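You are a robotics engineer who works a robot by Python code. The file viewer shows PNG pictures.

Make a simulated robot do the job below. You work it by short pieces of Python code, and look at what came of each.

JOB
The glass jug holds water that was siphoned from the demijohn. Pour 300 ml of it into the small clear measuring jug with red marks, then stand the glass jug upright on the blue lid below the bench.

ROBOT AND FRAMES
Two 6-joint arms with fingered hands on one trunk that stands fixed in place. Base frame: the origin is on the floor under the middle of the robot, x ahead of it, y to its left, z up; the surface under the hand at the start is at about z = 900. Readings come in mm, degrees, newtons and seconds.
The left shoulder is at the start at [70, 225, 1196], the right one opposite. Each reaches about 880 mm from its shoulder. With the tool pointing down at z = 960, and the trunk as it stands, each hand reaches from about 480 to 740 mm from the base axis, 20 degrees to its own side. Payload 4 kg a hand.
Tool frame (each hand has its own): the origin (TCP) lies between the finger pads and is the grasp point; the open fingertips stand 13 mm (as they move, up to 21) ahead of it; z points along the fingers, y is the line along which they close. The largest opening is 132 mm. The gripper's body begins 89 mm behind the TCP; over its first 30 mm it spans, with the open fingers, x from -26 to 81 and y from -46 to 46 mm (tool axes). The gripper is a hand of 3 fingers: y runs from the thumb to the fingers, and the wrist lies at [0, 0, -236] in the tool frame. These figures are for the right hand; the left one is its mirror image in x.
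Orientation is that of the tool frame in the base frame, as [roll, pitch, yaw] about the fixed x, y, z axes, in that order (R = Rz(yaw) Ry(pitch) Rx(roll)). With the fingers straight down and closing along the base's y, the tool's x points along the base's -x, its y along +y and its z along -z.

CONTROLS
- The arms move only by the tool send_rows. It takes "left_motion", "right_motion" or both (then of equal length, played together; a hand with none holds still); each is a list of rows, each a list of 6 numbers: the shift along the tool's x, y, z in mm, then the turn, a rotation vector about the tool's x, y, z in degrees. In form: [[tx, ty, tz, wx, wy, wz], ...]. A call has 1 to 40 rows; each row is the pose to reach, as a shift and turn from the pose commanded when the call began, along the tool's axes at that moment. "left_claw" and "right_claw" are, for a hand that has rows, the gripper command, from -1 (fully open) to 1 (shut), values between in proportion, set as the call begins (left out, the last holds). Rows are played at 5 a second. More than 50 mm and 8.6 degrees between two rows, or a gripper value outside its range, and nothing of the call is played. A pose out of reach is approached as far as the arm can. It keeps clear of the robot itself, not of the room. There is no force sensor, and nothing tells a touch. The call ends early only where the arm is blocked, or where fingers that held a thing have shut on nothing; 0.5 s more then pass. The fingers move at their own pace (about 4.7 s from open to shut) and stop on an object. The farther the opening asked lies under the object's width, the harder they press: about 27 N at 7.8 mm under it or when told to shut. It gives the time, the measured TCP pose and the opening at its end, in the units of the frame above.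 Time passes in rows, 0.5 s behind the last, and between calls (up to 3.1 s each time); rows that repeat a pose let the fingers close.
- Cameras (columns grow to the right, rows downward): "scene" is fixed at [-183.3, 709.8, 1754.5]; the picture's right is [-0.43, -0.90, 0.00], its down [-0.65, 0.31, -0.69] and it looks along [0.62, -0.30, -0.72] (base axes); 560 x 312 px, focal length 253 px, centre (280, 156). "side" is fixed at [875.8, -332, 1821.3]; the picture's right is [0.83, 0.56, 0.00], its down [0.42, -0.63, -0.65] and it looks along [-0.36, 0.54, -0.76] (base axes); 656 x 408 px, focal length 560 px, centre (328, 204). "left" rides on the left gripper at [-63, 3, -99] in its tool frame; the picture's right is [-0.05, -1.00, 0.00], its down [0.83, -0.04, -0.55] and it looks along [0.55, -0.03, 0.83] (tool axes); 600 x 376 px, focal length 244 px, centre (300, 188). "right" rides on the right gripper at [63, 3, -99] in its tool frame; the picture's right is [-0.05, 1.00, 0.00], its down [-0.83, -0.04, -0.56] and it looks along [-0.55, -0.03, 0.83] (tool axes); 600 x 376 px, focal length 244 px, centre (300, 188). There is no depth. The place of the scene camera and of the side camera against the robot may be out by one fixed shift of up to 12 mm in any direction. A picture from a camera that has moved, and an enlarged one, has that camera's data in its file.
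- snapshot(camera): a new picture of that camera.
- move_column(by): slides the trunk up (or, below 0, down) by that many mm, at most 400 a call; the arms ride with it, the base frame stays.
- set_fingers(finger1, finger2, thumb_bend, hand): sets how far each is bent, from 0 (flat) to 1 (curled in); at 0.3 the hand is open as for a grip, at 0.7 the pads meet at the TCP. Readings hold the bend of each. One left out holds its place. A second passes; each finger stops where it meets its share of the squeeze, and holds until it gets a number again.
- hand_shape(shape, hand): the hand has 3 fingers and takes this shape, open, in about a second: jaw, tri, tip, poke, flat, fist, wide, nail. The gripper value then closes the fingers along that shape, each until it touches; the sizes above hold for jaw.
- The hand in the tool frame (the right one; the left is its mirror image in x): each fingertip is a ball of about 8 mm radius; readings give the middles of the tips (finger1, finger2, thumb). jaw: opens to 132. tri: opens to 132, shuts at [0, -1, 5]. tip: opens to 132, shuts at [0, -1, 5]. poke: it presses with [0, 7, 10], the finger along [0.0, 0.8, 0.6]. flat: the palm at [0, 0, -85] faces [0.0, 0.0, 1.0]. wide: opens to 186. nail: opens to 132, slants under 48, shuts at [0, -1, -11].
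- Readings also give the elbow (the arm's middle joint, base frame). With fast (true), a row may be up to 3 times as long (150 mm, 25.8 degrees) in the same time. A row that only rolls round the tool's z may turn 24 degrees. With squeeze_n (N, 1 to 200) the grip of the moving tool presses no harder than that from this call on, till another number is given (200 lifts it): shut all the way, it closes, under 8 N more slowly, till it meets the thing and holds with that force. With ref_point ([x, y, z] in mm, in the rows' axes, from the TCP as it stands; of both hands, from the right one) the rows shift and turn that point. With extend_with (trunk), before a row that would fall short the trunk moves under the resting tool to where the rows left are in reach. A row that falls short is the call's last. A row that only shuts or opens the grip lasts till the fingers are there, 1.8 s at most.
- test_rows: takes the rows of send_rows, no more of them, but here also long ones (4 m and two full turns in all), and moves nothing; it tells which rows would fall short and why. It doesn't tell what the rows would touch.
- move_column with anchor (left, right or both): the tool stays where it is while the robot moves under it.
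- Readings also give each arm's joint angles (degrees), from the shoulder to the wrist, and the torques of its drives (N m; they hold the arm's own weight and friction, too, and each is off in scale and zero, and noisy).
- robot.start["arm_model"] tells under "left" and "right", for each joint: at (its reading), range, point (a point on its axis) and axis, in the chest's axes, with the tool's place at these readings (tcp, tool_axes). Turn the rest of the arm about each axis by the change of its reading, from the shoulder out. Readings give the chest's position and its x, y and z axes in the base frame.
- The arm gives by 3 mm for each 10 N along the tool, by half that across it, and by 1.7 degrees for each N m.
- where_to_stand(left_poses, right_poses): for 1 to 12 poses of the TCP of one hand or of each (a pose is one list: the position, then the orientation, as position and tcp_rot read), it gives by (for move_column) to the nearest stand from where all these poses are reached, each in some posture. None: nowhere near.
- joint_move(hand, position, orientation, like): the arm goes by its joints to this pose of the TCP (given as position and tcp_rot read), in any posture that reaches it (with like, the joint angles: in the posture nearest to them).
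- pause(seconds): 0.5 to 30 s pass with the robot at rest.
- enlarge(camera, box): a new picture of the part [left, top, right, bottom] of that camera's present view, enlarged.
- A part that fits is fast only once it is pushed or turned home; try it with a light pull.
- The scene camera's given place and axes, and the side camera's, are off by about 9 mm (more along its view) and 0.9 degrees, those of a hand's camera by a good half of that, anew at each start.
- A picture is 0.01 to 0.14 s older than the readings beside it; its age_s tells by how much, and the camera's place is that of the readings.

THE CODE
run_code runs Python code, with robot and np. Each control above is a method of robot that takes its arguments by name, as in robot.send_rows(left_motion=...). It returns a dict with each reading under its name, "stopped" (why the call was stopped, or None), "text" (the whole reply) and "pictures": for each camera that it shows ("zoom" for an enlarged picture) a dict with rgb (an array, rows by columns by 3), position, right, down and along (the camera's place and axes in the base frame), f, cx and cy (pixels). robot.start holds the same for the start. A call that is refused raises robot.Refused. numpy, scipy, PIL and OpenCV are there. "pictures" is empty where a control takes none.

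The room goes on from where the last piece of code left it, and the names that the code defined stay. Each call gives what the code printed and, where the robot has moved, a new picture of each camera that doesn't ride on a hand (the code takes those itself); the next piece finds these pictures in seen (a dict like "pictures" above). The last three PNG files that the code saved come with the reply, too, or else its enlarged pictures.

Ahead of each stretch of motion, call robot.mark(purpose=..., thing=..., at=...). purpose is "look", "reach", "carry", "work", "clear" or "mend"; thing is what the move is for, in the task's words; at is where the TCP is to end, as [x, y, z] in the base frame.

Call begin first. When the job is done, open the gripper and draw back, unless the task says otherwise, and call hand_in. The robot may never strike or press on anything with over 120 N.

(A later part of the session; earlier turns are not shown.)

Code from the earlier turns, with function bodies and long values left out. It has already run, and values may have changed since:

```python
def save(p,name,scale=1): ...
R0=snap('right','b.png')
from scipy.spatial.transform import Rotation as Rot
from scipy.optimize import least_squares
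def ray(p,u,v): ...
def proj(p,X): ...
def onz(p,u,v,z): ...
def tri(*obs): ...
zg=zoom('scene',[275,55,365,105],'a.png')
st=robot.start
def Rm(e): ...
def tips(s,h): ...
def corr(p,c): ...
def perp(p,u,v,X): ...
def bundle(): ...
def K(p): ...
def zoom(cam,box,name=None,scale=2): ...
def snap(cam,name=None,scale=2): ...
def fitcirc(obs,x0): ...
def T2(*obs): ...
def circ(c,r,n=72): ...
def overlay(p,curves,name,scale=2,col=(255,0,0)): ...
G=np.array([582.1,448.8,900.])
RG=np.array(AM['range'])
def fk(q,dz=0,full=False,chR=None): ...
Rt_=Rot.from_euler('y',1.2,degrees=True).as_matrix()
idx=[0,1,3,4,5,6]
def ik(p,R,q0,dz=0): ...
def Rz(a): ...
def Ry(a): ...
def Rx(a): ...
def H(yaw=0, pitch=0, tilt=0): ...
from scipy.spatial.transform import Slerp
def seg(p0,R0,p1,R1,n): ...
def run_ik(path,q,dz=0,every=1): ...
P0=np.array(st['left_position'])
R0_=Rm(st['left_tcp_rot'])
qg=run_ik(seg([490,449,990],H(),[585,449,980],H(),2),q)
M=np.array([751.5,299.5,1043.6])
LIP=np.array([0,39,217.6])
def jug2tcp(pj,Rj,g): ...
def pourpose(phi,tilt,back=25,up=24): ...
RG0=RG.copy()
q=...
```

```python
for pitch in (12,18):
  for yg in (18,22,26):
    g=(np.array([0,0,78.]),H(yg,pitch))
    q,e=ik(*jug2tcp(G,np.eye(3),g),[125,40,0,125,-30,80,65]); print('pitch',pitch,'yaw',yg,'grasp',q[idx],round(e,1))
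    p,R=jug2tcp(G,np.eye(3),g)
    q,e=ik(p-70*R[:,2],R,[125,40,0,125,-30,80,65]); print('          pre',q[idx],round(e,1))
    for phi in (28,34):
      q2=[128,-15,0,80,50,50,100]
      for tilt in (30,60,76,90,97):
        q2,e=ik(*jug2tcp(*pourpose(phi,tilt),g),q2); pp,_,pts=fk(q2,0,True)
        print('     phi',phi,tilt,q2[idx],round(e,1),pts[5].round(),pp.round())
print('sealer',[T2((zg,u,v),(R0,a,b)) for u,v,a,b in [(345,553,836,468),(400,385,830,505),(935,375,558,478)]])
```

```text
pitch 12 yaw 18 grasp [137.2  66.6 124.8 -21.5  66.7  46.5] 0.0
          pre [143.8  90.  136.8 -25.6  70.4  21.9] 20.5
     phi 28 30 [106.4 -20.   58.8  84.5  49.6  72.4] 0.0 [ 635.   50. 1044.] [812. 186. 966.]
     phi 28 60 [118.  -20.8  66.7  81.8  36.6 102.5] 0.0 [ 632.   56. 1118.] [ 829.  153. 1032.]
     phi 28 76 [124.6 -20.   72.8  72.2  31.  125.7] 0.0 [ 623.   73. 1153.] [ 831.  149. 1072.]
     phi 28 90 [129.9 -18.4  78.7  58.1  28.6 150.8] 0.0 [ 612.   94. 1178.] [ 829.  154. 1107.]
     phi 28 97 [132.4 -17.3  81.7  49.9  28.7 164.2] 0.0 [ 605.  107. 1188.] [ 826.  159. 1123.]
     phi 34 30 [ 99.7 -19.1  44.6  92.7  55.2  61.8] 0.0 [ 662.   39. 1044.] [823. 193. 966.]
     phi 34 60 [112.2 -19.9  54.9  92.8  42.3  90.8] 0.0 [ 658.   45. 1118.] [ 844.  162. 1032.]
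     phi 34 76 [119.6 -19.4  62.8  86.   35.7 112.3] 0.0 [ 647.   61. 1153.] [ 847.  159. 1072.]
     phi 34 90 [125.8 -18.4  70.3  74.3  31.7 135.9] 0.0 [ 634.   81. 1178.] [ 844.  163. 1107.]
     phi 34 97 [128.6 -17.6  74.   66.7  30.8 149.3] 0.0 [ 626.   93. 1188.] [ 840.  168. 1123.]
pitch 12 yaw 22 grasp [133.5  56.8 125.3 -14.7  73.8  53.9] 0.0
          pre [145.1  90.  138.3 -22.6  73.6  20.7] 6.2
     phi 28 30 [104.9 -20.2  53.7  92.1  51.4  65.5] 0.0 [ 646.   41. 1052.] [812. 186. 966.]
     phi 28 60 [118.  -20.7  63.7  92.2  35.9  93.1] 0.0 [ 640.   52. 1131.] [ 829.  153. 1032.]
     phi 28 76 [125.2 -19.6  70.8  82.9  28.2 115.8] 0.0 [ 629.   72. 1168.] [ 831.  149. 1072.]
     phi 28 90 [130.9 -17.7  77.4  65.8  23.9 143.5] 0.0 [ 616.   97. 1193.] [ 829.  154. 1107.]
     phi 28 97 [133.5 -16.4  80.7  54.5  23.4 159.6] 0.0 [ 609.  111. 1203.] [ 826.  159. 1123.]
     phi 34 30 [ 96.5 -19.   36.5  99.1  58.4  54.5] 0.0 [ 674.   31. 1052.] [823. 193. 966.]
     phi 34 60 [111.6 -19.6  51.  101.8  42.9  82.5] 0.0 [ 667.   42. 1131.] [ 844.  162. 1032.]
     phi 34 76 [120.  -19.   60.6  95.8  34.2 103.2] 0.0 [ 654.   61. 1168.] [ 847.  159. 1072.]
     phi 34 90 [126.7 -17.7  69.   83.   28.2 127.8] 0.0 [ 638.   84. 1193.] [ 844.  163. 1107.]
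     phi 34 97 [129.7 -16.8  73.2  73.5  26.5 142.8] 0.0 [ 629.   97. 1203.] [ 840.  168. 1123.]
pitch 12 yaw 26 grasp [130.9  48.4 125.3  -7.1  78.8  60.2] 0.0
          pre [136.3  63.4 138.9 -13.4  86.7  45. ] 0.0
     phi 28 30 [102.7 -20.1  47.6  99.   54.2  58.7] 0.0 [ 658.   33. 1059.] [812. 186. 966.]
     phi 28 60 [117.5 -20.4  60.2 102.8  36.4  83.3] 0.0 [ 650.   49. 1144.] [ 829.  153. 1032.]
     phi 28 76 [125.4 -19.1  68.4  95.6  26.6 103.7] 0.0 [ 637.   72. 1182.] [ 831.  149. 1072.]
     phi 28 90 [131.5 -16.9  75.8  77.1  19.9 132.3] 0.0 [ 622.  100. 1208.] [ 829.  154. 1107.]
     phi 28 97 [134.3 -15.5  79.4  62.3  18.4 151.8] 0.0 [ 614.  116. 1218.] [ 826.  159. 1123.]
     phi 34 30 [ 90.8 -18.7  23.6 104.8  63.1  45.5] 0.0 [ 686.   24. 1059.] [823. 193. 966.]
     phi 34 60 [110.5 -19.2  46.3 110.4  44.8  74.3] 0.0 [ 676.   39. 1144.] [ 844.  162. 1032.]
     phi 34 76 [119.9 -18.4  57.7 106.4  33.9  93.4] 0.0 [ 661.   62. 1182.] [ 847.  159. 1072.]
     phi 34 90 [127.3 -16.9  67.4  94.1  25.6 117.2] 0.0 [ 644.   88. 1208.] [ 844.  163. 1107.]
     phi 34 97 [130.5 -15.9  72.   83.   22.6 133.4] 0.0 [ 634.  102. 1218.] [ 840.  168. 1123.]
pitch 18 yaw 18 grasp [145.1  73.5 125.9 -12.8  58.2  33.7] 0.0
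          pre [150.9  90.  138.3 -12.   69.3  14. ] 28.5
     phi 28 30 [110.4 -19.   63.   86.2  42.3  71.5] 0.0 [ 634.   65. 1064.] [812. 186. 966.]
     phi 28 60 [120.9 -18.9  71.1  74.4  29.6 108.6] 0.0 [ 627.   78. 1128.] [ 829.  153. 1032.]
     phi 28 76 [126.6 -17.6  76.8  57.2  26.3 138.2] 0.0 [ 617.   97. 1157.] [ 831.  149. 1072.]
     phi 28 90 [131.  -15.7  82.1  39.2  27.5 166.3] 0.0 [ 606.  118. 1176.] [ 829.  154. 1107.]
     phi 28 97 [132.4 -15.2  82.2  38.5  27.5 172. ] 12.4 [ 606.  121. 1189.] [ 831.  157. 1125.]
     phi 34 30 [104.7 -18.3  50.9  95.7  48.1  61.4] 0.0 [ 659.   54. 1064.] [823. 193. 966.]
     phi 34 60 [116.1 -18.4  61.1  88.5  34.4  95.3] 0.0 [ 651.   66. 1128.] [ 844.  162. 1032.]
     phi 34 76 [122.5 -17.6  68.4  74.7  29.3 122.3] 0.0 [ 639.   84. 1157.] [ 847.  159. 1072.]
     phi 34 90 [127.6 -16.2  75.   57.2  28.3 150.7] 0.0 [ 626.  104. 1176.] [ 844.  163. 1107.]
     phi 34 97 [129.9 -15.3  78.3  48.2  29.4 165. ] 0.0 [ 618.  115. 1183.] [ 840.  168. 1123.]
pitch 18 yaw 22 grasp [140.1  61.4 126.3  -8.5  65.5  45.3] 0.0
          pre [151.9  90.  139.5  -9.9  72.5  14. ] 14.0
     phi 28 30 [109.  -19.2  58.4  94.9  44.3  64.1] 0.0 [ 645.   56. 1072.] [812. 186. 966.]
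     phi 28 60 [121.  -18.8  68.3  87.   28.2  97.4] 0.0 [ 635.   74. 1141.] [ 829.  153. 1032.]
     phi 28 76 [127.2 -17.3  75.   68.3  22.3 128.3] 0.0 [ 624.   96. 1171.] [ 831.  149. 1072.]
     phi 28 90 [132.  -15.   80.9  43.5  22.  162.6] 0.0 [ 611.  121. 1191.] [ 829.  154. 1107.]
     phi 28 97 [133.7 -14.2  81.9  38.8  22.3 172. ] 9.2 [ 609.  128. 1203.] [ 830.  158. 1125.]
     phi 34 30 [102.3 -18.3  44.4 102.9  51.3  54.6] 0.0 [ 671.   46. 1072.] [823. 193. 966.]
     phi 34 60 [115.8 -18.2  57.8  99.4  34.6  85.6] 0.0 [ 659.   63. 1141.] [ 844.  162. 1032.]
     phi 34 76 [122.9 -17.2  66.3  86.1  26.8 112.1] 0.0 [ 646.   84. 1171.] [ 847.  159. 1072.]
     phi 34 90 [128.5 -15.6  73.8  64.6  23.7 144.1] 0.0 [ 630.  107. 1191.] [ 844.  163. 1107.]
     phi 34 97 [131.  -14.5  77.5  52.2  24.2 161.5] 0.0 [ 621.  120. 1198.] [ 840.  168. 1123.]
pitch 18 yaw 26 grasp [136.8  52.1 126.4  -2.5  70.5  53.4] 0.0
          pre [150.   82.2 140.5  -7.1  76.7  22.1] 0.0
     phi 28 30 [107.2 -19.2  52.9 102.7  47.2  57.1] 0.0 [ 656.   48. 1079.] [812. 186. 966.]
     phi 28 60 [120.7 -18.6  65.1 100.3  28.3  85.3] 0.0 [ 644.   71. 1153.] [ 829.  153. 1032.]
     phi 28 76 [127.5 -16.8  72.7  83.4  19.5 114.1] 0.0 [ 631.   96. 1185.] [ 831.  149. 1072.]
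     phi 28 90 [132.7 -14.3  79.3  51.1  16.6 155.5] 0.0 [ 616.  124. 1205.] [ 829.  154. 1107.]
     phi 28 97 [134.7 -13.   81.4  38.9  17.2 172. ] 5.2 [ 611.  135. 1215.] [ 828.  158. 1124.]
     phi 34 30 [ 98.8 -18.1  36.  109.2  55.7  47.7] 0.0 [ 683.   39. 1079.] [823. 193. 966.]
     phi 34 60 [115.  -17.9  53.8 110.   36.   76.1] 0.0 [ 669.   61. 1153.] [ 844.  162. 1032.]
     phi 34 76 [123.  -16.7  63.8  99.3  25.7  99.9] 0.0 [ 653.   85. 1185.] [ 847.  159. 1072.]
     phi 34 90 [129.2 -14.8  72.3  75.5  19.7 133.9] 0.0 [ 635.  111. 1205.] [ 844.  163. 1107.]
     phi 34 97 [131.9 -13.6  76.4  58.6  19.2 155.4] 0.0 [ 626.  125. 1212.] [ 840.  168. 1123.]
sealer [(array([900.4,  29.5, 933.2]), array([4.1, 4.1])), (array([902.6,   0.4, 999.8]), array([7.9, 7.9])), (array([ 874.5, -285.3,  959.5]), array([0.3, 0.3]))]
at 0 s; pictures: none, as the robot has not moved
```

```python
from scipy.interpolate import CubicSpline, PchipInterpolator
HOSE=np.array([(575,640,1330),(562,590,1266),(545,590,1193),(518,601,1107),(483,616,1020),(452,629,915),(406,649,820),(364,665,748),(385,690,670),(425,700,570)],float)
HOSEP=np.vstack([np.linspace(a,b,12) for a,b in zip(HOSE[:-1],HOSE[1:])])
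def sd_box(P,lo,hi):
    d=np.maximum(np.array(lo)-P,P-np.array(hi)); return np.linalg.norm(np.maximum(d,0),axis=1)+np.minimum(d.max(1),0)
def sd_cyl(P,c,r,z0,z1):
    d=np.stack([np.linalg.norm(P[:,:2]-np.array(c),axis=1)-r,np.maximum(z0-P[:,2],P[:,2]-z1)],1); return np.linalg.norm(np.maximum(d,0),axis=1)+np.minimum(d.max(1),0)
OBS={'bench':lambda P:sd_box(P,[455,-1000,0],[1300,2000,900]),
'meas':lambda P:np.minimum.reduce([sd_cyl(P,M[:2],61,900,1045),sd_box(P,[740,198,930],[763,245,1040]),sd_box(P,[742,340,1010],[763,372,1046])]),
'demi':lambda P:sd_cyl(P,[584,700],112,900,1200),
'hose':lambda P:np.linalg.norm(P[:,None]-HOSEP[None],axis=2).min(1)-7,
'scale':lambda P:sd_box(P,[530,-5,900],[760,165,920]),
'sealer':lambda P:sd_box(P,[870,-300,900],[1050,35,1010]),
'lid':lambda P:sd_box(P,[212,555,0],[455,795,560]),
'rhand':lambda P:sd_box(P,[460,-310,1220],[600,-140,1550]),
'glass':lambda P:np.minimum(sd_cyl(P,G[:2],42,900,1118),sd_box(P,[571,383,1008],[593,420,1105]))}
def handsph(w=132):
    a=w/2+8; S=[]
    for x,s in ((12,1),(-12,1),(0,-1)):
        for y,z,r in [(a,5,9),(a+1,-7,10),(a+2,-18,12),(a-3,-33,11),(0.5*a+28,-48,13),(0.25*a+32,-66,12),(35,-85,12)]: S.append((x,s*y,z,r))
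    S+=[(0,18,-112,29),(0,-18,-112,29),(0,0,-145,40),(0,0,-180,42),(0,0,-236,58),(-66,0,-105,18),(-66,12,-105,17),(-66,-12,-105,17),(40,0,-130,18)]
    return np.array(S,float)
JUGS=np.array([(36*np.cos(t),36*np.sin(t),z,6) for z in np.linspace(6,178,10) for t in np.linspace(0,2*np.pi,16,endpoint=False)]+[(32*np.cos(t),32*np.sin(t),z,3) for z in (198,215) for t in np.linspace(0,2*np.pi,16,endpoint=False)]+[(0,38,216,2)]+[(0,-55,z,11) for z in (118,145,170,192)])
GR=(np.array([0,0,77.])+H(26,10)[:,2]*0,H(26,10))
def tcp2jug(p,R,g=None):
    g=g or GR; Rj=R@g[1].T; return p-Rj@g[0],Rj
def clear(p,R,q,held=False,skip=(),w=132,dz=0):
    S=handsph(w); P=[S[:,:3]@R.T+p]; r=[S[:,3]]
    pts=fk(q,dz,True)[2]
    P+=[np.linspace(pts[4],pts[5],6),np.linspace(pts[3],pts[4],3),np.linspace(pts[1],pts[3],5)]; r+=[np.full(6,48),np.full(3,72),np.full(5,62)]
    if held:
        pj,Rj=tcp2jug(p,R); P.append(JUGS[:,:3]@Rj.T+pj); r.append(JUGS[:,3])
    P=np.vstack(P); r=np.concatenate(r)
    d={k:(f(P)-r).min() for k,f in OBS.items() if k not in skip and not(held and k=='glass')}
    return ' '.join('%s %.0f'%kv for kv in sorted(d.items(),key=lambda kv:kv[1])[:3])
def check(path,q,held=False,w=132,prev=None,dz=0):
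    for i,(p,R) in enumerate(path):
        q1,e=ik(p,R,q,dz); d=np.abs(q1-q).max(); q=q1
        s='' if prev is None else 'step %.0f %.1f'%(np.linalg.norm(p-prev[0]),np.degrees(Rot.from_matrix(R@prev[1].T).magnitude())); prev=(p,R)
        print(i,p.round(),q[idx].round(),'e%.0f dq%.0f'%(e,d),s,'|',clear(p,R,q,held,w=w,dz=dz))
    return q
q0=np.array(st['left_joint angles'])
pg,Rg=jug2tcp(G,np.eye(3),GR)
ppre=pg-75*Rg[:,2]
qpre,e=ik(ppre,Rg,[125,40,0,125,-30,80,65]); print(qpre,e)
for t in np.linspace(0,1,11):
    q=q0+(qpre-q0)*t; p,R=fk(q); print(round(t,1),p,R[:,2].round(2).tolist(),clear(p,R,q))
for j1,j4 in [(165,110),(160,110),(155,110),(150,100),(150,110),(145,100)]:
    p,R=fk([j1,0,0,j4,0,0,90]); print(j1,j4,p,np.degrees(np.arcsin(-R[2,2])))
```

```text
[132.4  59.7   0.  138.8 -15.   91.2  49.5] 2.56432630502575e-13
0.0 [ 549.9  225.6 1238.6] [-0.0, 0.0, -1.0] glass 145 meas 219 hose 269
0.1 [ 592.6  250.1 1182.5] [0.14, -0.06, -0.99] glass 80 meas 146 hose 246
0.2 [ 625.3  271.  1130. ] [0.29, -0.11, -0.95] glass 38 meas 86 bench 205
0.3 [ 647.7  288.9 1083.1] [0.43, -0.14, -0.89] glass 25 meas 44 bench 156
0.4 [ 659.6  304.6 1043.5] [0.56, -0.15, -0.81] glass 18 meas 36 bench 115
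0.5 [ 661.2  319.4 1012.3] [0.69, -0.13, -0.72] glass 2 meas 37 bench 83
0.6 [652.6 334.6 990.4] [0.79, -0.08, -0.61] glass -10 meas 35 bench 62
0.7 [633.9 351.4 977.9] [0.87, 0.01, -0.5] glass -22 meas 42 bench 51
0.8 [605.  370.6 974.4] [0.92, 0.12, -0.38] glass -50 bench 49 meas 61
0.9 [565.7 392.5 978.8] [0.92, 0.27, -0.27] glass -17 bench 55 meas 92
1.0 [515.7 416.4 990. ] [0.89, 0.43, -0.17] glass 32 bench 68 demi 113
165 110 [ 678.5  225.2 1192.1] 36.200625223797985
160 110 [ 676.2  225.2 1141.3] 41.20073487991532
155 110 [ 669.4  225.2 1090.8] 46.20086272723916
150 100 [ 724.3  225.2 1111.8] 41.200734891173326
150 110 [ 658.2  225.2 1041.2] 51.20101624532906
145 100 [ 714.8  225.2 1057.3] 46.200862740791514
at 0 s; pictures: none, as the robot has not moved
```

```python
def rows_from(path,p0,R0):
    return [list(map(float,np.r_[R0.T@(p-p0),np.degrees(Rot.from_matrix(R0.T@R).as_rotvec())])) for p,R in path]
def retime(dense,vmax=30,wmax=6,ramp=3,n=None,ease=(True,True)):
    c=[0]
    for (p,R),(p2,R2) in zip(dense[:-1],dense[1:]):
        c.append(c[-1]+np.hypot(np.linalg.norm(p2-p)/vmax,np.degrees(Rot.from_matrix(R2@R.T).magnitude())/wmax)+1e-9)
    c=np.array(c); N=n or int(np.ceil(c[-1]+ramp*sum(ease)/2))
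    k=np.arange(N)+0.5; v=np.ones(N)
    if ease[0]: v=np.minimum(v,k/ramp)
    if ease[1]: v=np.minimum(v,(N-k)/ramp)
    s=np.cumsum(v)/v.sum()*c[-1]; s=np.minimum(s,c[-1])
    P=np.array([d[0] for d in dense]); sl=Slerp(c,Rot.from_matrix([d[1] for d in dense]))
    return [(np.array([np.interp(x,c,P[:,i]) for i in range(3)]),sl(x).as_matrix()) for x in s]
qb,e=ik(np.array([512,315,1008]),H(9,37),[150,30,0,138,-10,50,70]); print(qb,e)
Q=np.array([q0,[163,0.3,0,104,0,-42,90],[161.5,3,0,127,0,0,89],qb,qpre])
sp=PchipInterpolator([0,.25,.5,.75,1],Q)
dense=[fk(sp(t)) for t in np.linspace(0,1,200)]
dp=P0-dense[0][0]; dense=[(p+dp*(1-t),R) for (p,R),t in zip(dense,np.linspace(0,1,200))]
path1=retime(dense,36,7.5,2)
check(path1,q0,prev=(P0,R0_))
print(robot.test_rows(left_motion=rows_from(path1+seg(ppre,Rg,pg,Rg,3),P0,R0_))['text'])
```

```text
[158.8  50.3   0.  144.   21.3  51.3  31.3] 11.947642697161777
0 [ 552.  225. 1233.] [162.  -0.  79.  -0. -81.  90.] e0 dq2 step 8 1.0 | glass 140 meas 214 hose 270
1 [ 558.  225. 1211.] [162.  -0.  84.   0. -74.  90.] e0 dq7 step 23 2.6 | glass 123 meas 193 hose 270
2 [ 565.  225. 1182.] [163.  -0.  90.   0. -64.  90.] e0 dq9 step 30 3.7 | glass 102 meas 166 scale 248
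3 [ 570.  225. 1153.] [163.   0.  96.   0. -55.  90.] e0 dq10 step 29 3.9 | glass 85 meas 142 scale 220
4 [ 572.  225. 1126.] [163.   0. 103.   0. -44.  90.] e0 dq10 step 28 4.2 | glass 76 meas 122 scale 192
5 [ 572.  225. 1098.] [163.   0. 109.   0. -33.  90.] e0 dq11 step 28 4.3 | glass 71 meas 109 scale 165
6 [ 567.  225. 1071.] [163.   1. 116.   0. -22.  90.] e0 dq12 step 27 4.4 | glass 69 meas 104 scale 139
7 [ 562.  226. 1049.] [162.   2. 123.   0.  -9.  89.] e0 dq13 step 22 5.4 | glass 69 meas 107 scale 118
8 [ 561.  226. 1039.] [161.   4. 129.  -0.   4.  88.] e0 dq13 step 10 6.8 | glass 69 meas 108 scale 110
9 [ 556.  234. 1035.] [161.  14. 134.   5.  16.  75.] e0 dq13 step 10 6.9 | glass 61 bench 108 scale 109
10 [ 547.  252. 1029.] [161.  27. 139.  12.  27.  58.] e0 dq17 step 22 5.4 | glass 47 bench 101 scale 105
11 [ 535.  275. 1019.] [160.  39. 142.  17.  37.  43.] e0 dq15 step 28 4.1 | glass 33 bench 92 scale 98
12 [ 525.  298. 1009.] [159.  47. 144.  20.  45.  34.] e0 dq9 step 27 4.6 | glass 33 bench 85 scale 97
13 [ 523.  320. 1007.] [159.  50. 144.  21.  52.  31.] e0 dq7 step 23 5.3 | glass 30 bench 85 scale 109
14 [ 522.  343. 1006.] [157.  53. 144.  20.  59.  31.] e0 dq7 step 22 5.5 | glass 24 bench 87 scale 125
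15 [ 519.  365. 1001.] [154.  55. 144.  17.  66.  32.] e0 dq7 step 23 5.4 | glass 25 bench 84 meas 135
16 [516. 385. 995.] [149.  57. 143.  11.  73.  34.] e0 dq7 step 22 5.6 | glass 33 bench 76 meas 135
17 [515. 402. 990.] [144.  59. 142.   3.  80.  37.] e0 dq8 step 18 6.1 | glass 41 bench 71 demi 125
18 [515. 412. 989.] [137.  60. 141.  -7.  86.  43.] e0 dq9 step 10 6.8 | glass 38 bench 72 demi 117
19 [515. 416. 990.] [134.  60. 139. -13.  90.  48.] e0 dq6 step 4 5.3 | glass 33 bench 69 demi 114
20 [516. 416. 990.] [132.  60. 139. -15.  91.  50.] e0 dq2 step 1 1.8 | glass 32 bench 68 demi 113
every row is in reach
left fingertips at the last pose, as now bent (base frame): [[553.0, 519.0, 988.0], [549.0, 517.0, 964.0], [616.0, 384.0, 977.0]]
at 0 s; pictures: scene, side
```

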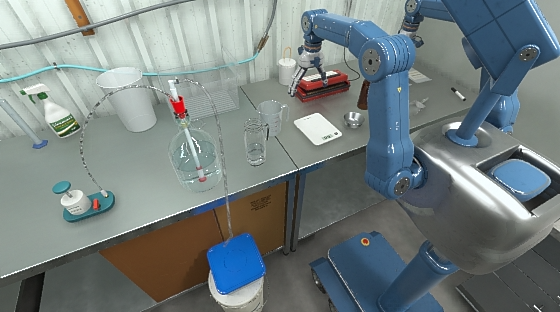

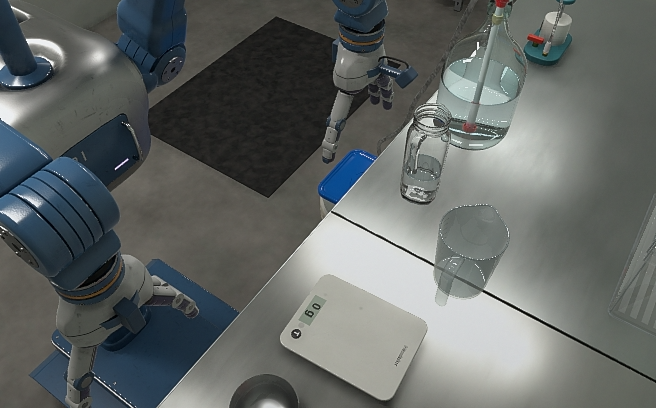

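```python
def spline_path(keys,ts=None,n=200):
    # keys: rows of [x,y,z,a,b,c]; returns dense array
    keys=np.array(keys,float); ts=np.linspace(0,1,len(keys)) if ts is None else ts
    return PchipInterpolator(ts,keys)(np.linspace(0,1,n))
def mind(p,R,names):
    S=handsph(); P=S[:,:3]@R.T+p; return [(OBS[k](P)-S[:,3]).min() for k in names]
def mk(x):
    qa=[x[0],x[1],0,x[2],0,0,x[3]]; qb=np.zeros(7); qb[idx]=x[4:10]; qc=np.zeros(7); qc[idx]=x[10:16]
    return CubicSpline([0,.45,.65,.83,1],np.array([q0,qa,qb,qc,qpre]),bc_type='natural')
def cost(x):
    qs=mk(x)(np.linspace(0,1,25)); F=[fk(q) for q in qs]
    P=np.array([f[0] for f in F]); W=np.array([np.degrees(Rot.from_matrix(b[1]@a[1].T).as_rotvec()) for a,b in zip(F[:-1],F[1:])])
    D=np.array([mind(p,R,['glass','bench','scale']) for p,R in F])
    return np.r_[np.diff(P,axis=0).ravel()/20,np.diff(P,2,axis=0).ravel()/4,W.ravel()/5,np.diff(W,axis=0).ravel()/1,np.maximum(0,np.array([32,55,55])-D).ravel(),np.maximum(0,qs[:,3]-140)*3,np.maximum(0,qs[:,0]-165)*3,np.diff(qs,axis=0).ravel()/10,x[1]/2]
s=least_squares(cost,np.r_[160,3,125,89,150,30,138,5,50,60,140,50,139,-5,75,50],max_nfev=40); print(s.x)
sp=mk(s.x)
dense=[fk(sp(t)) for t in np.linspace(0,1,200)]
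dp=P0-dense[0][0]; dense=[(p+dp*(1-t),R) for (p,R),t in zip(dense,np.linspace(0,1,200))]
path1=retime(dense,36,7.5,2)
check(path1,q0,prev=(P0,R0_))
def jp(k,g=None):
    g=g or GR; return np.array(k[:3],float),Rz(k[3])@Rx(-k[4])@g[1]
p70=jug2tcp(*pourpose(26,68,25,34),GR)[0]; print(p70)
keys=[[*pg,0,0],[584,425,1035,0,0],[625,270,1065,3,4],[720,165,1075,13,25],[*p70,26,68]]
path3=retime([jp(k) for k in spline_path(keys,[0,.13,.4,.68,1])],32,6,3)
qg,_=ik(pg,Rg,qpre)
qq=check(path3,qg,True,84,(pg,Rg))
```

```text
[160.5  -0.1 124.7  91.6 144.3  -1.6 137.7  12.2  49.9  87.1 126.4  14.5
 140.2  12.5  90.5  80.6]
0 [ 551.  227. 1233.] [162.   0.  79.  -0. -80.  90.] e0 dq2 step 7 1.2 | glass 140 meas 215 hose 268
1 [ 557.  232. 1214.] [163.   0.  84.  -1. -73.  91.] e0 dq7 step 21 3.2 | glass 122 meas 197 hose 264
2 [ 563.  236. 1187.] [164.   1.  91.  -3. -64.  92.] e0 dq10 step 28 4.3 | glass 99 meas 174 scale 251
3 [ 568.  239. 1161.] [165.   1.  98.  -4. -53.  92.] e0 dq10 step 27 4.5 | glass 79 meas 152 scale 225
4 [ 571.  238. 1134.] [165.   1. 105.  -4. -42.  93.] e0 dq11 step 27 4.6 | glass 66 meas 131 scale 198
5 [ 574.  234. 1108.] [165.   1. 111.  -4. -31.  93.] e0 dq11 step 26 4.7 | glass 65 meas 114 scale 174
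6 [ 575.  230. 1083.] [164.   1. 117.  -3. -19.  93.] e0 dq12 step 25 4.9 | glass 65 meas 101 scale 150
7 [ 576.  226. 1059.] [162.   0. 122.  -1.  -7.  92.] e0 dq12 step 24 5.1 | glass 69 meas 95 scale 127
8 [ 575.  225. 1037.] [159.  -1. 127.   1.   6.  92.] e0 dq13 step 23 5.4 | glass 70 meas 96 scale 105
9 [ 573.  230. 1017.] [156.  -2. 131.   5.  20.  90.] e0 dq13 step 21 5.8 | glass 65 scale 85 bench 96
10 [ 570.  241. 1001.] [151.  -2. 135.   8.  33.  88.] e0 dq13 step 19 6.0 | glass 57 scale 68 bench 81
11 [565. 255. 990.] [146.  -2. 137.  11.  45.  87.] e0 dq13 step 19 6.1 | glass 46 scale 58 bench 71
12 [559. 270. 982.] [141.  -1. 139.  14.  57.  87.] e0 dq12 step 19 6.1 | glass 35 scale 56 bench 64
13 [551. 287. 976.] [136.   1. 140.  15.  69.  86.] e0 dq12 step 20 5.9 | glass 32 bench 59 scale 62
14 [541. 307. 972.] [131.   5. 140.  16.  80.  85.] e0 dq11 step 22 5.5 | glass 37 bench 56 scale 72
15 [531. 331. 971.] [127.  12. 140.  13.  89.  82.] e0 dq9 step 26 4.7 | glass 32 bench 55 scale 90
16 [523. 360. 973.] [126.  24. 140.   7.  94.  74.] e0 dq12 step 30 3.5 | glass 32 bench 56 scale 117
17 [519. 391. 978.] [128.  41. 140.  -3.  94.  63.] e0 dq17 step 31 3.0 | glass 37 bench 59 meas 128
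18 [517. 411. 987.] [131.  55. 139. -12.  92.  53.] e0 dq14 step 22 2.9 | glass 38 bench 66 demi 117
19 [516. 416. 990.] [132.  60. 139. -15.  91.  50.] e0 dq5 step 7 1.1 | glass 32 bench 68 demi 113
[ 826.   146.7 1061.1]
0 [582. 448. 982.] [130.  48. 125.  -8.  81.  61.] e0 dq1 step 5 0.0 | bench 5 demi 84 meas 108
1 [582. 445. 997.] [133.  49. 127.  -7.  80.  58.] e0 dq4 step 16 0.0 | bench 20 demi 87 meas 106
2 [ 583.  436. 1022.] [138.  49. 130.  -5.  79.  55.] e0 dq5 step 26 0.0 | bench 45 demi 96 meas 100
3 [ 586.  412. 1041.] [140.  40. 132.   2.  81.  60.] e0 dq9 step 30 0.1 | bench 64 meas 86 demi 119
4 [ 592.  383. 1049.] [139.  25. 133.  12.  81.  72.] e0 dq15 step 31 0.6 | meas 70 bench 72 demi 148
5 [ 598.  353. 1055.] [139.  10. 133.  21.  78.  82.] e0 dq15 step 31 0.8 | meas 57 bench 77 scale 158
6 [ 606.  324. 1059.] [140.  -3. 131.  30.  72.  90.] e0 dq14 step 31 1.0 | meas 44 bench 81 scale 133
7 [ 615.  295. 1062.] [141. -15. 129.  38.  64.  96.] e0 dq12 step 31 1.2 | meas 33 bench 83 scale 110
8 [ 627.  267. 1065.] [142. -23. 126.  43.  57.  99.] e5 dq8 step 30 1.6 | meas 27 bench 86 scale 92
9 [ 640.  242. 1068.] [141. -23. 122.  44.  53.  98.] e22 dq4 step 28 2.5 | meas 24 scale 82 bench 88
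10 [ 655.  221. 1070.] [141. -23. 117.  47.  49.  97.] e36 dq5 step 26 3.2 | meas 25 scale 80 bench 88
11 [ 671.  202. 1072.] [140. -23. 112.  50.  44.  96.] e46 dq5 step 24 3.7 | meas 26 scale 79 bench 89
12 [ 686.  186. 1074.] [139. -23. 107.  56.  40.  93.] e52 dq6 step 23 4.1 | meas 16 scale 75 bench 89
13 [ 703.  174. 1075.] [138. -23. 101.  63.  37.  89.] e54 dq7 step 21 4.4 | meas 10 scale 71 bench 89
14 [ 719.  165. 1075.] [137. -23.  95.  72.  34.  84.] e52 dq9 step 18 4.8 | meas 10 scale 70 bench 89
15 [ 734.  161. 1075.] [135. -23.  90.  80.  33.  80.] e46 dq8 step 16 5.0 | meas 8 scale 69 bench 89
16 [ 749.  157. 1074.] [133. -23.  85.  87.  33.  77.] e38 dq7 step 15 5.2 | meas 12 scale 69 bench 89
17 [ 762.  154. 1073.] [132. -23.  81.  92.  33.  77.] e31 dq5 step 14 5.3 | meas 5 scale 69 sealer 88
18 [ 775.  152. 1071.] [130. -23.  78.  96.  33.  77.] e23 dq4 step 13 5.3 | meas 4 scale 72 sealer 77
19 [ 787.  150. 1069.] [129. -23.  75.  99.  33.  79.] e14 dq3 step 12 5.4 | meas 8 sealer 69 scale 76
20 [ 799.  148. 1067.] [127. -23.  72. 100.  33.  83.] e6 dq3 step 12 5.4 | meas 14 sealer 64 scale 83
21 [ 810.  147. 1065.] [126. -23.  70. 101.  33.  87.] e0 dq4 step 11 5.5 | meas 17 sealer 63 scale 92
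22 [ 819.  147. 1063.] [124. -22.  68. 101.  32.  90.] e0 dq3 step 9 4.6 | meas 18 sealer 64 bench 94
23 [ 824.  147. 1062.] [124. -21.  66. 101.  32.  92.] e0 dq2 step 5 2.7 | meas 17 sealer 61 scale 94
24 [ 826.  147. 1061.] [123. -21.  66. 100.  32.  92.] e0 dq1 step 2 0.9 | meas 15 sealer 59 scale 94
at 0 s; pictures: none, as the robot has not moved
```

```python
PHI=26
p70=jug2tcp(*pourpose(PHI,68,25,38),GR)[0]
keys=[[*pg,0,0],[592,432,1075,0,0],[690,295,1152,6,8],[790,180,1112,15,33],[*p70,PHI,68]]
path3=retime([jp(k) for k in spline_path(keys,[0,.17,.47,.75,1])],34,6,3)
qq=check(path3,qg,True,84,(pg,Rg))
pp=[jug2tcp(*pourpose(PHI,t,b,u),GR) for t,b,u in [(72,25,32),(76,25,27),(80,24,23),(85,22,20),(90,20,18),(95,20,18)]]
qq=check(pp,qq,True,84)
print('back')
plid=np.array([285,630,556+77.])
keys=[[*p70,PHI,68],[785,185,1112,15,33],[680,295,1152,8,6],[520,400,1110,14,0],[370,470,1010,42,0],[310,520,860,54,0],[287,600,720,50,0],[*plid,48,0]]
path5=retime([jp(k) for k in spline_path(keys)],40,7,3)
qq=check(path5,ik(*path3[-1],qq)[0],True,84,path3[-1])
chain=path1[1::2]+[(pg,Rg)]+path3[2::3]+pp[1::2]+path5[::3]+path5[-1:]
print(len(chain)); 
try: print(robot.test_rows(left_motion=rows_from(chain,P0,R0_))['text'])
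except Exception as ex: print(ex)
```

```text
0 [582. 449. 983.] [130.  48. 125.  -8.  81.  61.] e0 dq1 step 6 0.0 | bench 6 demi 83 meas 108
1 [583. 448. 999.] [134.  51. 127.  -8.  79.  57.] e0 dq4 step 17 0.0 | bench 22 demi 84 meas 107
2 [ 585.  445. 1027.] [141.  54. 129.  -6.  77.  51.] e0 dq7 step 28 0.0 | bench 50 demi 87 meas 104
3 [ 589.  437. 1060.] [148.  54. 131.  -1.  75.  47.] e0 dq7 step 34 0.0 | bench 83 demi 94 meas 97
4 [ 598.  423. 1089.] [151.  46. 132.   5.  73.  50.] e0 dq8 step 33 0.2 | meas 91 demi 108 bench 112
5 [ 612.  402. 1109.] [152.  32. 131.  14.  70.  60.] e0 dq15 step 33 1.1 | meas 70 demi 129 bench 132
6 [ 629.  378. 1125.] [152.  18. 129.  23.  65.  69.] e0 dq14 step 33 1.5 | meas 43 bench 147 demi 154
7 [ 646.  354. 1137.] [152.   7. 125.  30.  59.  75.] e0 dq11 step 32 1.8 | meas 24 bench 158 demi 180
8 [ 664.  329. 1146.] [151.  -3. 121.  38.  52.  79.] e0 dq9 step 32 2.0 | meas 24 bench 166 scale 194
9 [ 682.  305. 1151.] [151. -10. 116.  46.  46.  79.] e0 dq8 step 31 2.3 | meas 26 bench 170 scale 185
10 [ 701.  281. 1151.] [149. -15. 111.  54.  42.  78.] e0 dq8 step 30 2.7 | meas 24 bench 169 scale 175
11 [ 719.  260. 1147.] [147. -18. 105.  63.  39.  76.] e0 dq8 step 28 3.3 | meas 19 bench 164 scale 165
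12 [ 735.  240. 1142.] [144. -20.  99.  70.  37.  73.] e0 dq8 step 27 3.7 | meas 12 scale 155 bench 157
13 [ 751.  222. 1135.] [141. -22.  94.  78.  36.  70.] e0 dq7 step 25 4.0 | meas 7 scale 143 bench 150
14 [ 766.  205. 1127.] [139. -22.  88.  84.  35.  67.] e0 dq7 step 23 4.3 | meas 2 scale 129 bench 142
15 [ 779.  191. 1120.] [136. -23.  83.  90.  35.  65.] e0 dq6 step 21 4.7 | meas 9 scale 117 sealer 126
16 [ 790.  180. 1112.] [133. -23.  78.  95.  35.  65.] e0 dq5 step 17 5.1 | meas 22 sealer 109 scale 110
17 [ 799.  171. 1104.] [131. -23.  75.  99.  35.  66.] e0 dq4 step 14 5.4 | meas 19 sealer 95 scale 106
18 [ 807.  164. 1097.] [129. -22.  71. 101.  35.  68.] e0 dq3 step 13 5.5 | meas 20 sealer 85 scale 105
19 [ 813.  157. 1090.] [127. -22.  69. 103.  35.  71.] e0 dq3 step 12 5.6 | meas 21 sealer 77 scale 105
20 [ 818.  152. 1083.] [126. -22.  67. 104.  34.  75.] e0 dq4 step 10 5.7 | meas 22 sealer 72 scale 106
21 [ 822.  149. 1076.] [125. -21.  66. 104.  33.  81.] e0 dq5 step 9 5.7 | meas 25 sealer 69 bench 103
22 [ 825.  147. 1070.] [124. -21.  66. 103.  32.  87.] e0 dq6 step 7 4.8 | meas 27 sealer 64 bench 101
23 [ 826.  147. 1066.] [124. -21.  66. 102.  32.  90.] e0 dq4 step 4 2.9 | meas 22 sealer 61 scale 99
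24 [ 826.  147. 1065.] [124. -21.  66. 101.  31.  92.] e0 dq1 step 1 1.0 | meas 19 sealer 60 scale 98
0 [ 826.  146. 1069.] [125. -20.  68.  99.  29.  98.] e0 dq6  | meas 15 sealer 56 scale 102
1 [ 826.  146. 1074.] [126. -20.  70.  95.  27. 104.] e0 dq7 step 5 4.0 | meas 13 sealer 54 scale 107
2 [ 826.  147. 1081.] [128. -19.  72.  91.  25. 112.] e0 dq8 step 6 4.0 | meas 12 sealer 56 scale 113
3 [ 824.  151. 1090.] [130. -18.  75.  83.  22. 123.] e0 dq11 step 10 5.0 | meas 12 sealer 63 scale 122
4 [ 822.  155. 1101.] [132. -17.  78.  74.  20. 135.] e0 dq13 step 11 5.0 | meas 14 sealer 74 scale 130
5 [ 820.  159. 1113.] [134. -16.  80.  64.  19. 148.] e0 dq13 step 13 5.0 | meas 16 sealer 88 scale 141
back
0 [ 826.  147. 1066.] [124. -21.  66. 102.  32.  90.] e0 dq2 step 1 1.1 | meas 22 sealer 61 scale 99
1 [ 824.  148. 1071.] [124. -21.  66. 103.  32.  86.] e0 dq4 step 4 3.4 | meas 28 sealer 66 bench 101
2 [ 821.  150. 1078.] [125. -21.  67. 103.  33.  80.] e0 dq6 step 8 5.6 | meas 23 sealer 70 bench 104
3 [ 815.  156. 1086.] [127. -22.  69. 103.  34.  75.] e0 dq5 step 12 6.7 | meas 19 sealer 75 scale 105
4 [ 807.  164. 1094.] [129. -22.  72. 101.  34.  71.] e0 dq4 step 14 6.5 | meas 20 sealer 84 scale 104
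5 [ 797.  173. 1103.] [132. -22.  76.  98.  34.  68.] e0 dq4 step 16 6.4 | meas 16 sealer 97 scale 105
6 [ 786.  184. 1111.] [134. -23.  80.  94.  35.  67.] e0 dq4 step 17 6.3 | meas 17 scale 109 sealer 113
7 [ 774.  197. 1120.] [137. -23.  85.  89.  35.  67.] e0 dq5 step 20 6.0 | meas 2 scale 118 sealer 133
8 [ 759.  213. 1128.] [140. -22.  90.  82.  36.  68.] e0 dq6 step 24 5.6 | meas 3 scale 133 bench 143
9 [ 743.  232. 1137.] [142. -21.  96.  75.  37.  71.] e0 dq7 step 26 5.3 | meas 7 scale 148 bench 152
10 [ 724.  252. 1144.] [145. -20. 102.  67.  39.  73.] e0 dq8 step 29 4.8 | meas 16 scale 160 bench 161
11 [ 702.  274. 1150.] [148. -18. 109.  60.  42.  76.] e0 dq8 step 32 4.2 | meas 23 bench 168 scale 171
12 [ 676.  298. 1152.] [151. -14. 116.  53.  46.  78.] e0 dq7 step 36 3.0 | meas 28 bench 172 scale 182
13 [ 646.  322. 1148.] [153. -11. 123.  47.  51.  80.] e0 dq7 step 38 2.0 | meas 29 bench 169 scale 192
14 [ 615.  343. 1141.] [154.  -6. 129.  43.  58.  80.] e0 dq6 step 38 1.8 | meas 46 bench 163 demi 191
15 [ 583.  363. 1132.] [154.   0. 135.  40.  65.  79.] e0 dq7 step 39 1.7 | meas 79 bench 155 demi 172
16 [ 551.  382. 1122.] [154.   8. 140.  37.  74.  77.] e0 dq9 step 39 1.7 | meas 114 bench 144 hose 154
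17 [ 520.  400. 1110.] [153.  17. 144.  34.  83.  73.] e3 dq9 step 38 1.9 | bench 133 hose 142 meas 150
18 [ 490.  415. 1097.] [149.  19. 144.  36.  87.  75.] e19 dq5 step 35 3.2 | bench 120 hose 135 demi 147
19 [ 464.  426. 1084.] [145.  18. 144.  40.  91.  80.] e27 dq5 step 31 4.3 | bench 107 hose 133 demi 145
20 [ 440.  436. 1070.] [140.  15. 144.  46.  93.  85.] e30 dq6 step 29 4.7 | bench 93 hose 133 demi 147
21 [ 418.  446. 1055.] [136.  14. 144.  50.  95.  91.] e29 dq5 step 28 4.9 | bench 78 hose 133 demi 149
22 [ 397.  455. 1039.] [132.  15. 144.  54.  97.  95.] e25 dq5 step 29 4.9 | bench 65 hose 133 demi 154
23 [ 377.  466. 1019.] [128.  18. 144.  56. 100.  99.] e18 dq4 step 30 4.6 | bench 58 hose 131 demi 159
24 [359. 477. 993.] [123.  23. 144.  54. 105. 102.] e7 dq6 step 34 3.7 | bench 58 hose 129 demi 163
25 [344. 487. 963.] [117.  25. 142.  54. 105. 106.] e0 dq6 step 35 3.4 | bench 69 hose 127 demi 167
26 [331. 497. 931.] [110.  24. 137.  56. 103. 110.] e0 dq7 step 36 3.0 | bench 71 hose 123 demi 171
27 [320. 507. 897.] [103.  23. 132.  58. 101. 113.] e0 dq7 step 38 2.3 | bench 76 hose 118 demi 171
28 [310. 520. 861.] [ 96.  24. 126.  57.  99. 115.] e0 dq7 step 39 1.0 | bench 85 hose 108 demi 173
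29 [303. 537. 826.] [ 90.  25. 119.  53.  98. 115.] e0 dq7 step 40 0.4 | bench 93 hose 94 demi 171
30 [296. 557. 793.] [ 83.  27. 113.  50.  96. 115.] e0 dq7 step 39 1.0 | hose 79 bench 88 lid 156
31 [291. 578. 760.] [ 77.  28. 105.  47.  94. 115.] e0 dq7 step 39 1.2 | hose 64 bench 75 lid 123
32 [287. 597. 726.] [ 70.  27.  96.  46.  90. 115.] e0 dq9 step 39 1.2 | hose 54 bench 67 lid 89
33 [286. 612. 689.] [ 63.  26.  86.  47.  86. 115.] e0 dq10 step 39 0.9 | hose 46 lid 52 bench 67
34 [285. 624. 659.] [ 56.  24.  77.  48.  81. 114.] e0 dq10 step 33 0.7 | lid 22 hose 40 bench 77
35 [285. 629. 640.] [ 52.  23.  70.  49.  79. 112.] e0 dq6 step 20 0.4 | lid 3 hose 38 bench 84
36 [285. 630. 633.] [ 51.  23.  68.  50.  78. 112.] e0 dq2 step 7 0.1 | lid -4 hose 39 bench 87
36
left hand would fall short: row 15, 16, 17, 18, 19, 20, 21, 22, 23, 24, 25, 26, 27, 30, 31 (row 15: the arm would meet the robot's body; short by 12.0 mm and 1.0 degrees; another posture of the arm reaches the last pose; with extend_with the robot looks for a place from which the rows are in reach)
left fingertips at the last pose, as now bent (base frame): [[214.0, 658.0, 643.0], [213.0, 654.0, 619.0], [357.0, 614.0, 632.0]]
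at 0 s; pictures: scene, side
```

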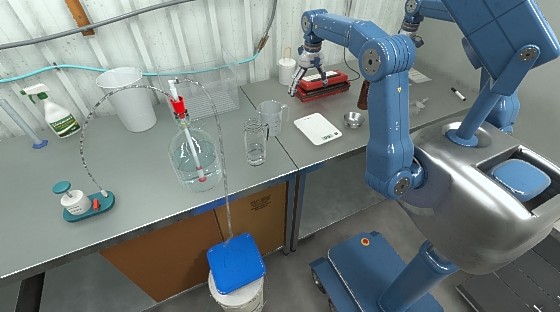

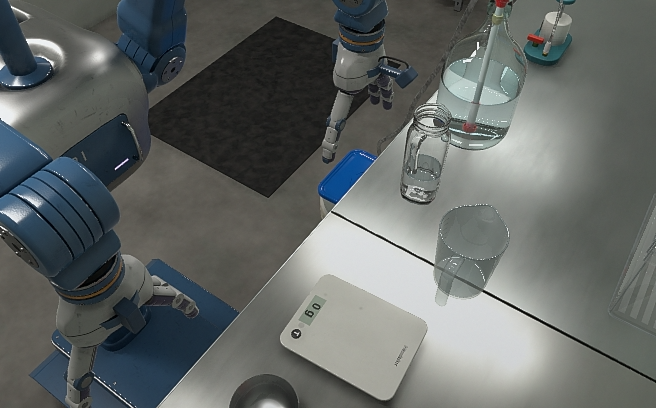

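```python
RG[6]=[-400,400]
for dz in (100,):
 for pitch in (0,8):
  for yg in (-15,-8,0,8):
    g=(np.array([0,0,80.]),H(yg,pitch))
    p,R=jug2tcp(G,np.eye(3),g)
    q,e=ik(p,R,[115,40,0,115,-30,80,65],dz); q1,e1=ik(p-75*R[:,2],R,q,dz); print('dz',dz,'pitch',pitch,'yaw',yg,'grasp',q[idx],round(e,1),'pre',q1[idx],round(e1,1))
    for phi in (-15,-25,-35,-45):
        q2,e=ik(*jug2tcp(*pourpose(phi,92,20,18),g),[128,0,0,105,0,66,160],dz); pts=fk(q2,dz,True)[2]
        print('     phi',phi,q2[idx],round(e,1),pts[3].round(),pts[5].round())
RG[:]=RG0
```

```text
dz 100 pitch 0 yaw -15 grasp [ 99.4  53.4  89.6 -68.6  82.   92.5] 0.0 pre [104.9  70.7  95.5 -84.9  77.2  88. ] 0.0
     phi -15 [107.2  -3.6  97.4 -10.4  96.8 184.7] 0.0 [ 413.  205. 1354.] [ 490.  206. 1044.]
     phi -25 [107.7   5.3 100.  -29.2  98.6 184. ] 0.0 [ 412.  255. 1356.] [ 478.  252. 1044.]
     phi -35 [108.   14.6  99.5 -48.2  97.3 184.4] 0.0 [ 403.  306. 1355.] [ 474.  301. 1044.]
     phi -45 [107.9  22.8  95.9 -65.8  95.3 188.4] 0.0 [ 389.  350. 1350.] [ 478.  349. 1044.]
dz 100 pitch 0 yaw -8 grasp [100.1  51.8  94.7 -59.4  83.6  87.1] 0.0 pre [104.7  69.4 102.1 -75.1  79.5  79.9] 0.0
     phi -15 [112.3  -3.5 102.3 -11.2  89.6 185. ] 0.0 [ 406.  206. 1382.] [ 485.  208. 1073.]
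     phi -25 [112.8   6.5 104.6 -30.8  90.9 183.5] 0.0 [ 404.  262. 1384.] [ 473.  256. 1073.]
     phi -35 [113.2  16.8 103.8 -50.6  88.5 183.7] 0.0 [ 393.  318. 1382.] [ 469.  305. 1073.]
     phi -45 [113.4  25.6  99.9 -69.3  85.6 188.2] 0.0 [ 376.  365. 1376.] [ 475.  354. 1073.]
dz 100 pitch 0 yaw 0 grasp [ 99.9  48.2  99.5 -47.5  87.6  83. ] 0.0 pre [101.9  62.9 108.3 -61.1  88.   73.7] 0.0
     phi -15 [118.   -3.4 106.5 -12.2  80.2 185.7] 0.0 [ 396.  206. 1412.] [ 483.  210. 1105.]
     phi -25 [118.6   7.5 108.7 -32.1  80.9 183.6] 0.0 [ 393.  267. 1414.] [ 471.  258. 1105.]
     phi -35 [119.2  18.8 107.7 -52.6  77.6 183.8] 0.0 [ 379.  329. 1411.] [ 468.  307. 1105.]
     phi -45 [119.6  28.2 103.6 -72.6  74.  189.1] 0.0 [ 359.  378. 1402.] [ 474.  356. 1105.]
dz 100 pitch 0 yaw 8 grasp [ 99.3  42.8 102.9 -34.3  92.6  81.6] 0.0 pre [ 98.6  52.8 113.  -45.   99.1  72.8] 0.0
     phi -15 [123.5  -3.5 109.1 -13.3  69.5 186.9] 0.0 [ 383.  206. 1440.] [ 485.  210. 1138.]
     phi -25 [124.2   8.  111.3 -33.1  70.  184.6] 0.0 [ 379.  270. 1443.] [ 474.  258. 1138.]
     phi -35 [125.   19.8 110.4 -53.9  66.3 185. ] 0.0 [ 364.  335. 1437.] [ 471.  307. 1138.]
     phi -45 [125.5  29.8 106.3 -75.5  62.4 191.3] 0.0 [ 343.  385. 1427.] [ 476.  355. 1138.]
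dz 100 pitch 8 yaw -15 grasp [109.6  60.8  94.9 -75.1  65.4  90. ] 0.0 pre [ 125.5   90.    98.8 -102.4   48.3   89.9] 15.8
     phi -15 [106.6   2.1  95.  -24.1  95.4 183.8] 0.0 [ 414.  237. 1351.] [ 501.  237. 1044.]
     phi -25 [107.   10.1  95.8 -41.9  96.1 184.5] 0.0 [ 409.  282. 1351.] [ 494.  281. 1044.]
     phi -35 [106.9  17.7  93.6 -59.   95.3 187.4] 0.0 [ 399.  323. 1348.] [ 494.  326. 1044.]
     phi -45 [106.2  23.8  88.6 -74.3  95.5 193.2] 0.0 [ 388.  355. 1341.] [ 503.  371. 1044.]
dz 100 pitch 8 yaw -8 grasp [110.   59.4  99.9 -64.1  67.4  82.9] 0.0 pre [124.4  90.  106.1 -86.5  49.8  74.5] 15.5
     phi -15 [111.7   2.7  99.9 -25.2  88.2 184.6] 0.0 [ 407.  240. 1378.] [ 495.  239. 1072.]
     phi -25 [112.1  11.6 100.4 -43.8  88.1 184.9] 0.0 [ 401.  290. 1378.] [ 489.  285. 1072.]
     phi -35 [112.2  20.   98.  -62.   86.4 188. ] 0.0 [ 389.  335. 1374.] [ 490.  330. 1072.]
     phi -45 [111.5  26.4  92.7 -78.5  86.3 194.3] 0.0 [ 376.  369. 1366.] [ 500.  375. 1072.]
dz 100 pitch 8 yaw 0 grasp [109.1  55.4 104.6 -50.7  72.9  77.5] 0.0 pre [124.3  90.  114.1 -70.5  53.8  59.4] 7.4
     phi -15 [117.3   3.3 104.  -26.5  78.8 186. ] 0.0 [ 398.  244. 1408.] [ 493.  241. 1104.]
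     phi -25 [117.8  13.  104.4 -45.7  78.  186.2] 0.0 [ 390.  298. 1408.] [ 487.  287. 1104.]
     phi -35 [118.1  22.  101.8 -64.9  75.7 189.7] 0.0 [ 375.  346. 1402.] [ 489.  333. 1104.]
     phi -45 [117.5  28.8  96.4 -82.9  75.5 196.9] 0.0 [ 362.  381. 1392.] [ 499.  378. 1104.]
dz 100 pitch 8 yaw 8 grasp [107.5  49.  108.  -36.9  79.9  75.8] 0.0 pre [114.6  71.7 119.9 -51.7  75.5  59.1] 0.0
     phi -15 [122.6   3.6 106.6 -28.   68.3 188.4] 0.0 [ 385.  245. 1436.] [ 496.  241. 1137.]
     phi -25 [123.3  13.8 107.  -47.5  67.2 188.7] 0.0 [ 377.  302. 1435.] [ 490.  287. 1137.]
     phi -35 [123.6  23.2 104.4 -67.7  64.8 192.8] 0.0 [ 362.  352. 1427.] [ 492.  332. 1137.]
     phi -45 [123.2  30.2  99.1 -87.4  64.8 201.1] 0.0 [ 347.  387. 1416.] [ 501.  377. 1137.]
at 0 s; pictures: none, as the robot has not moved
```

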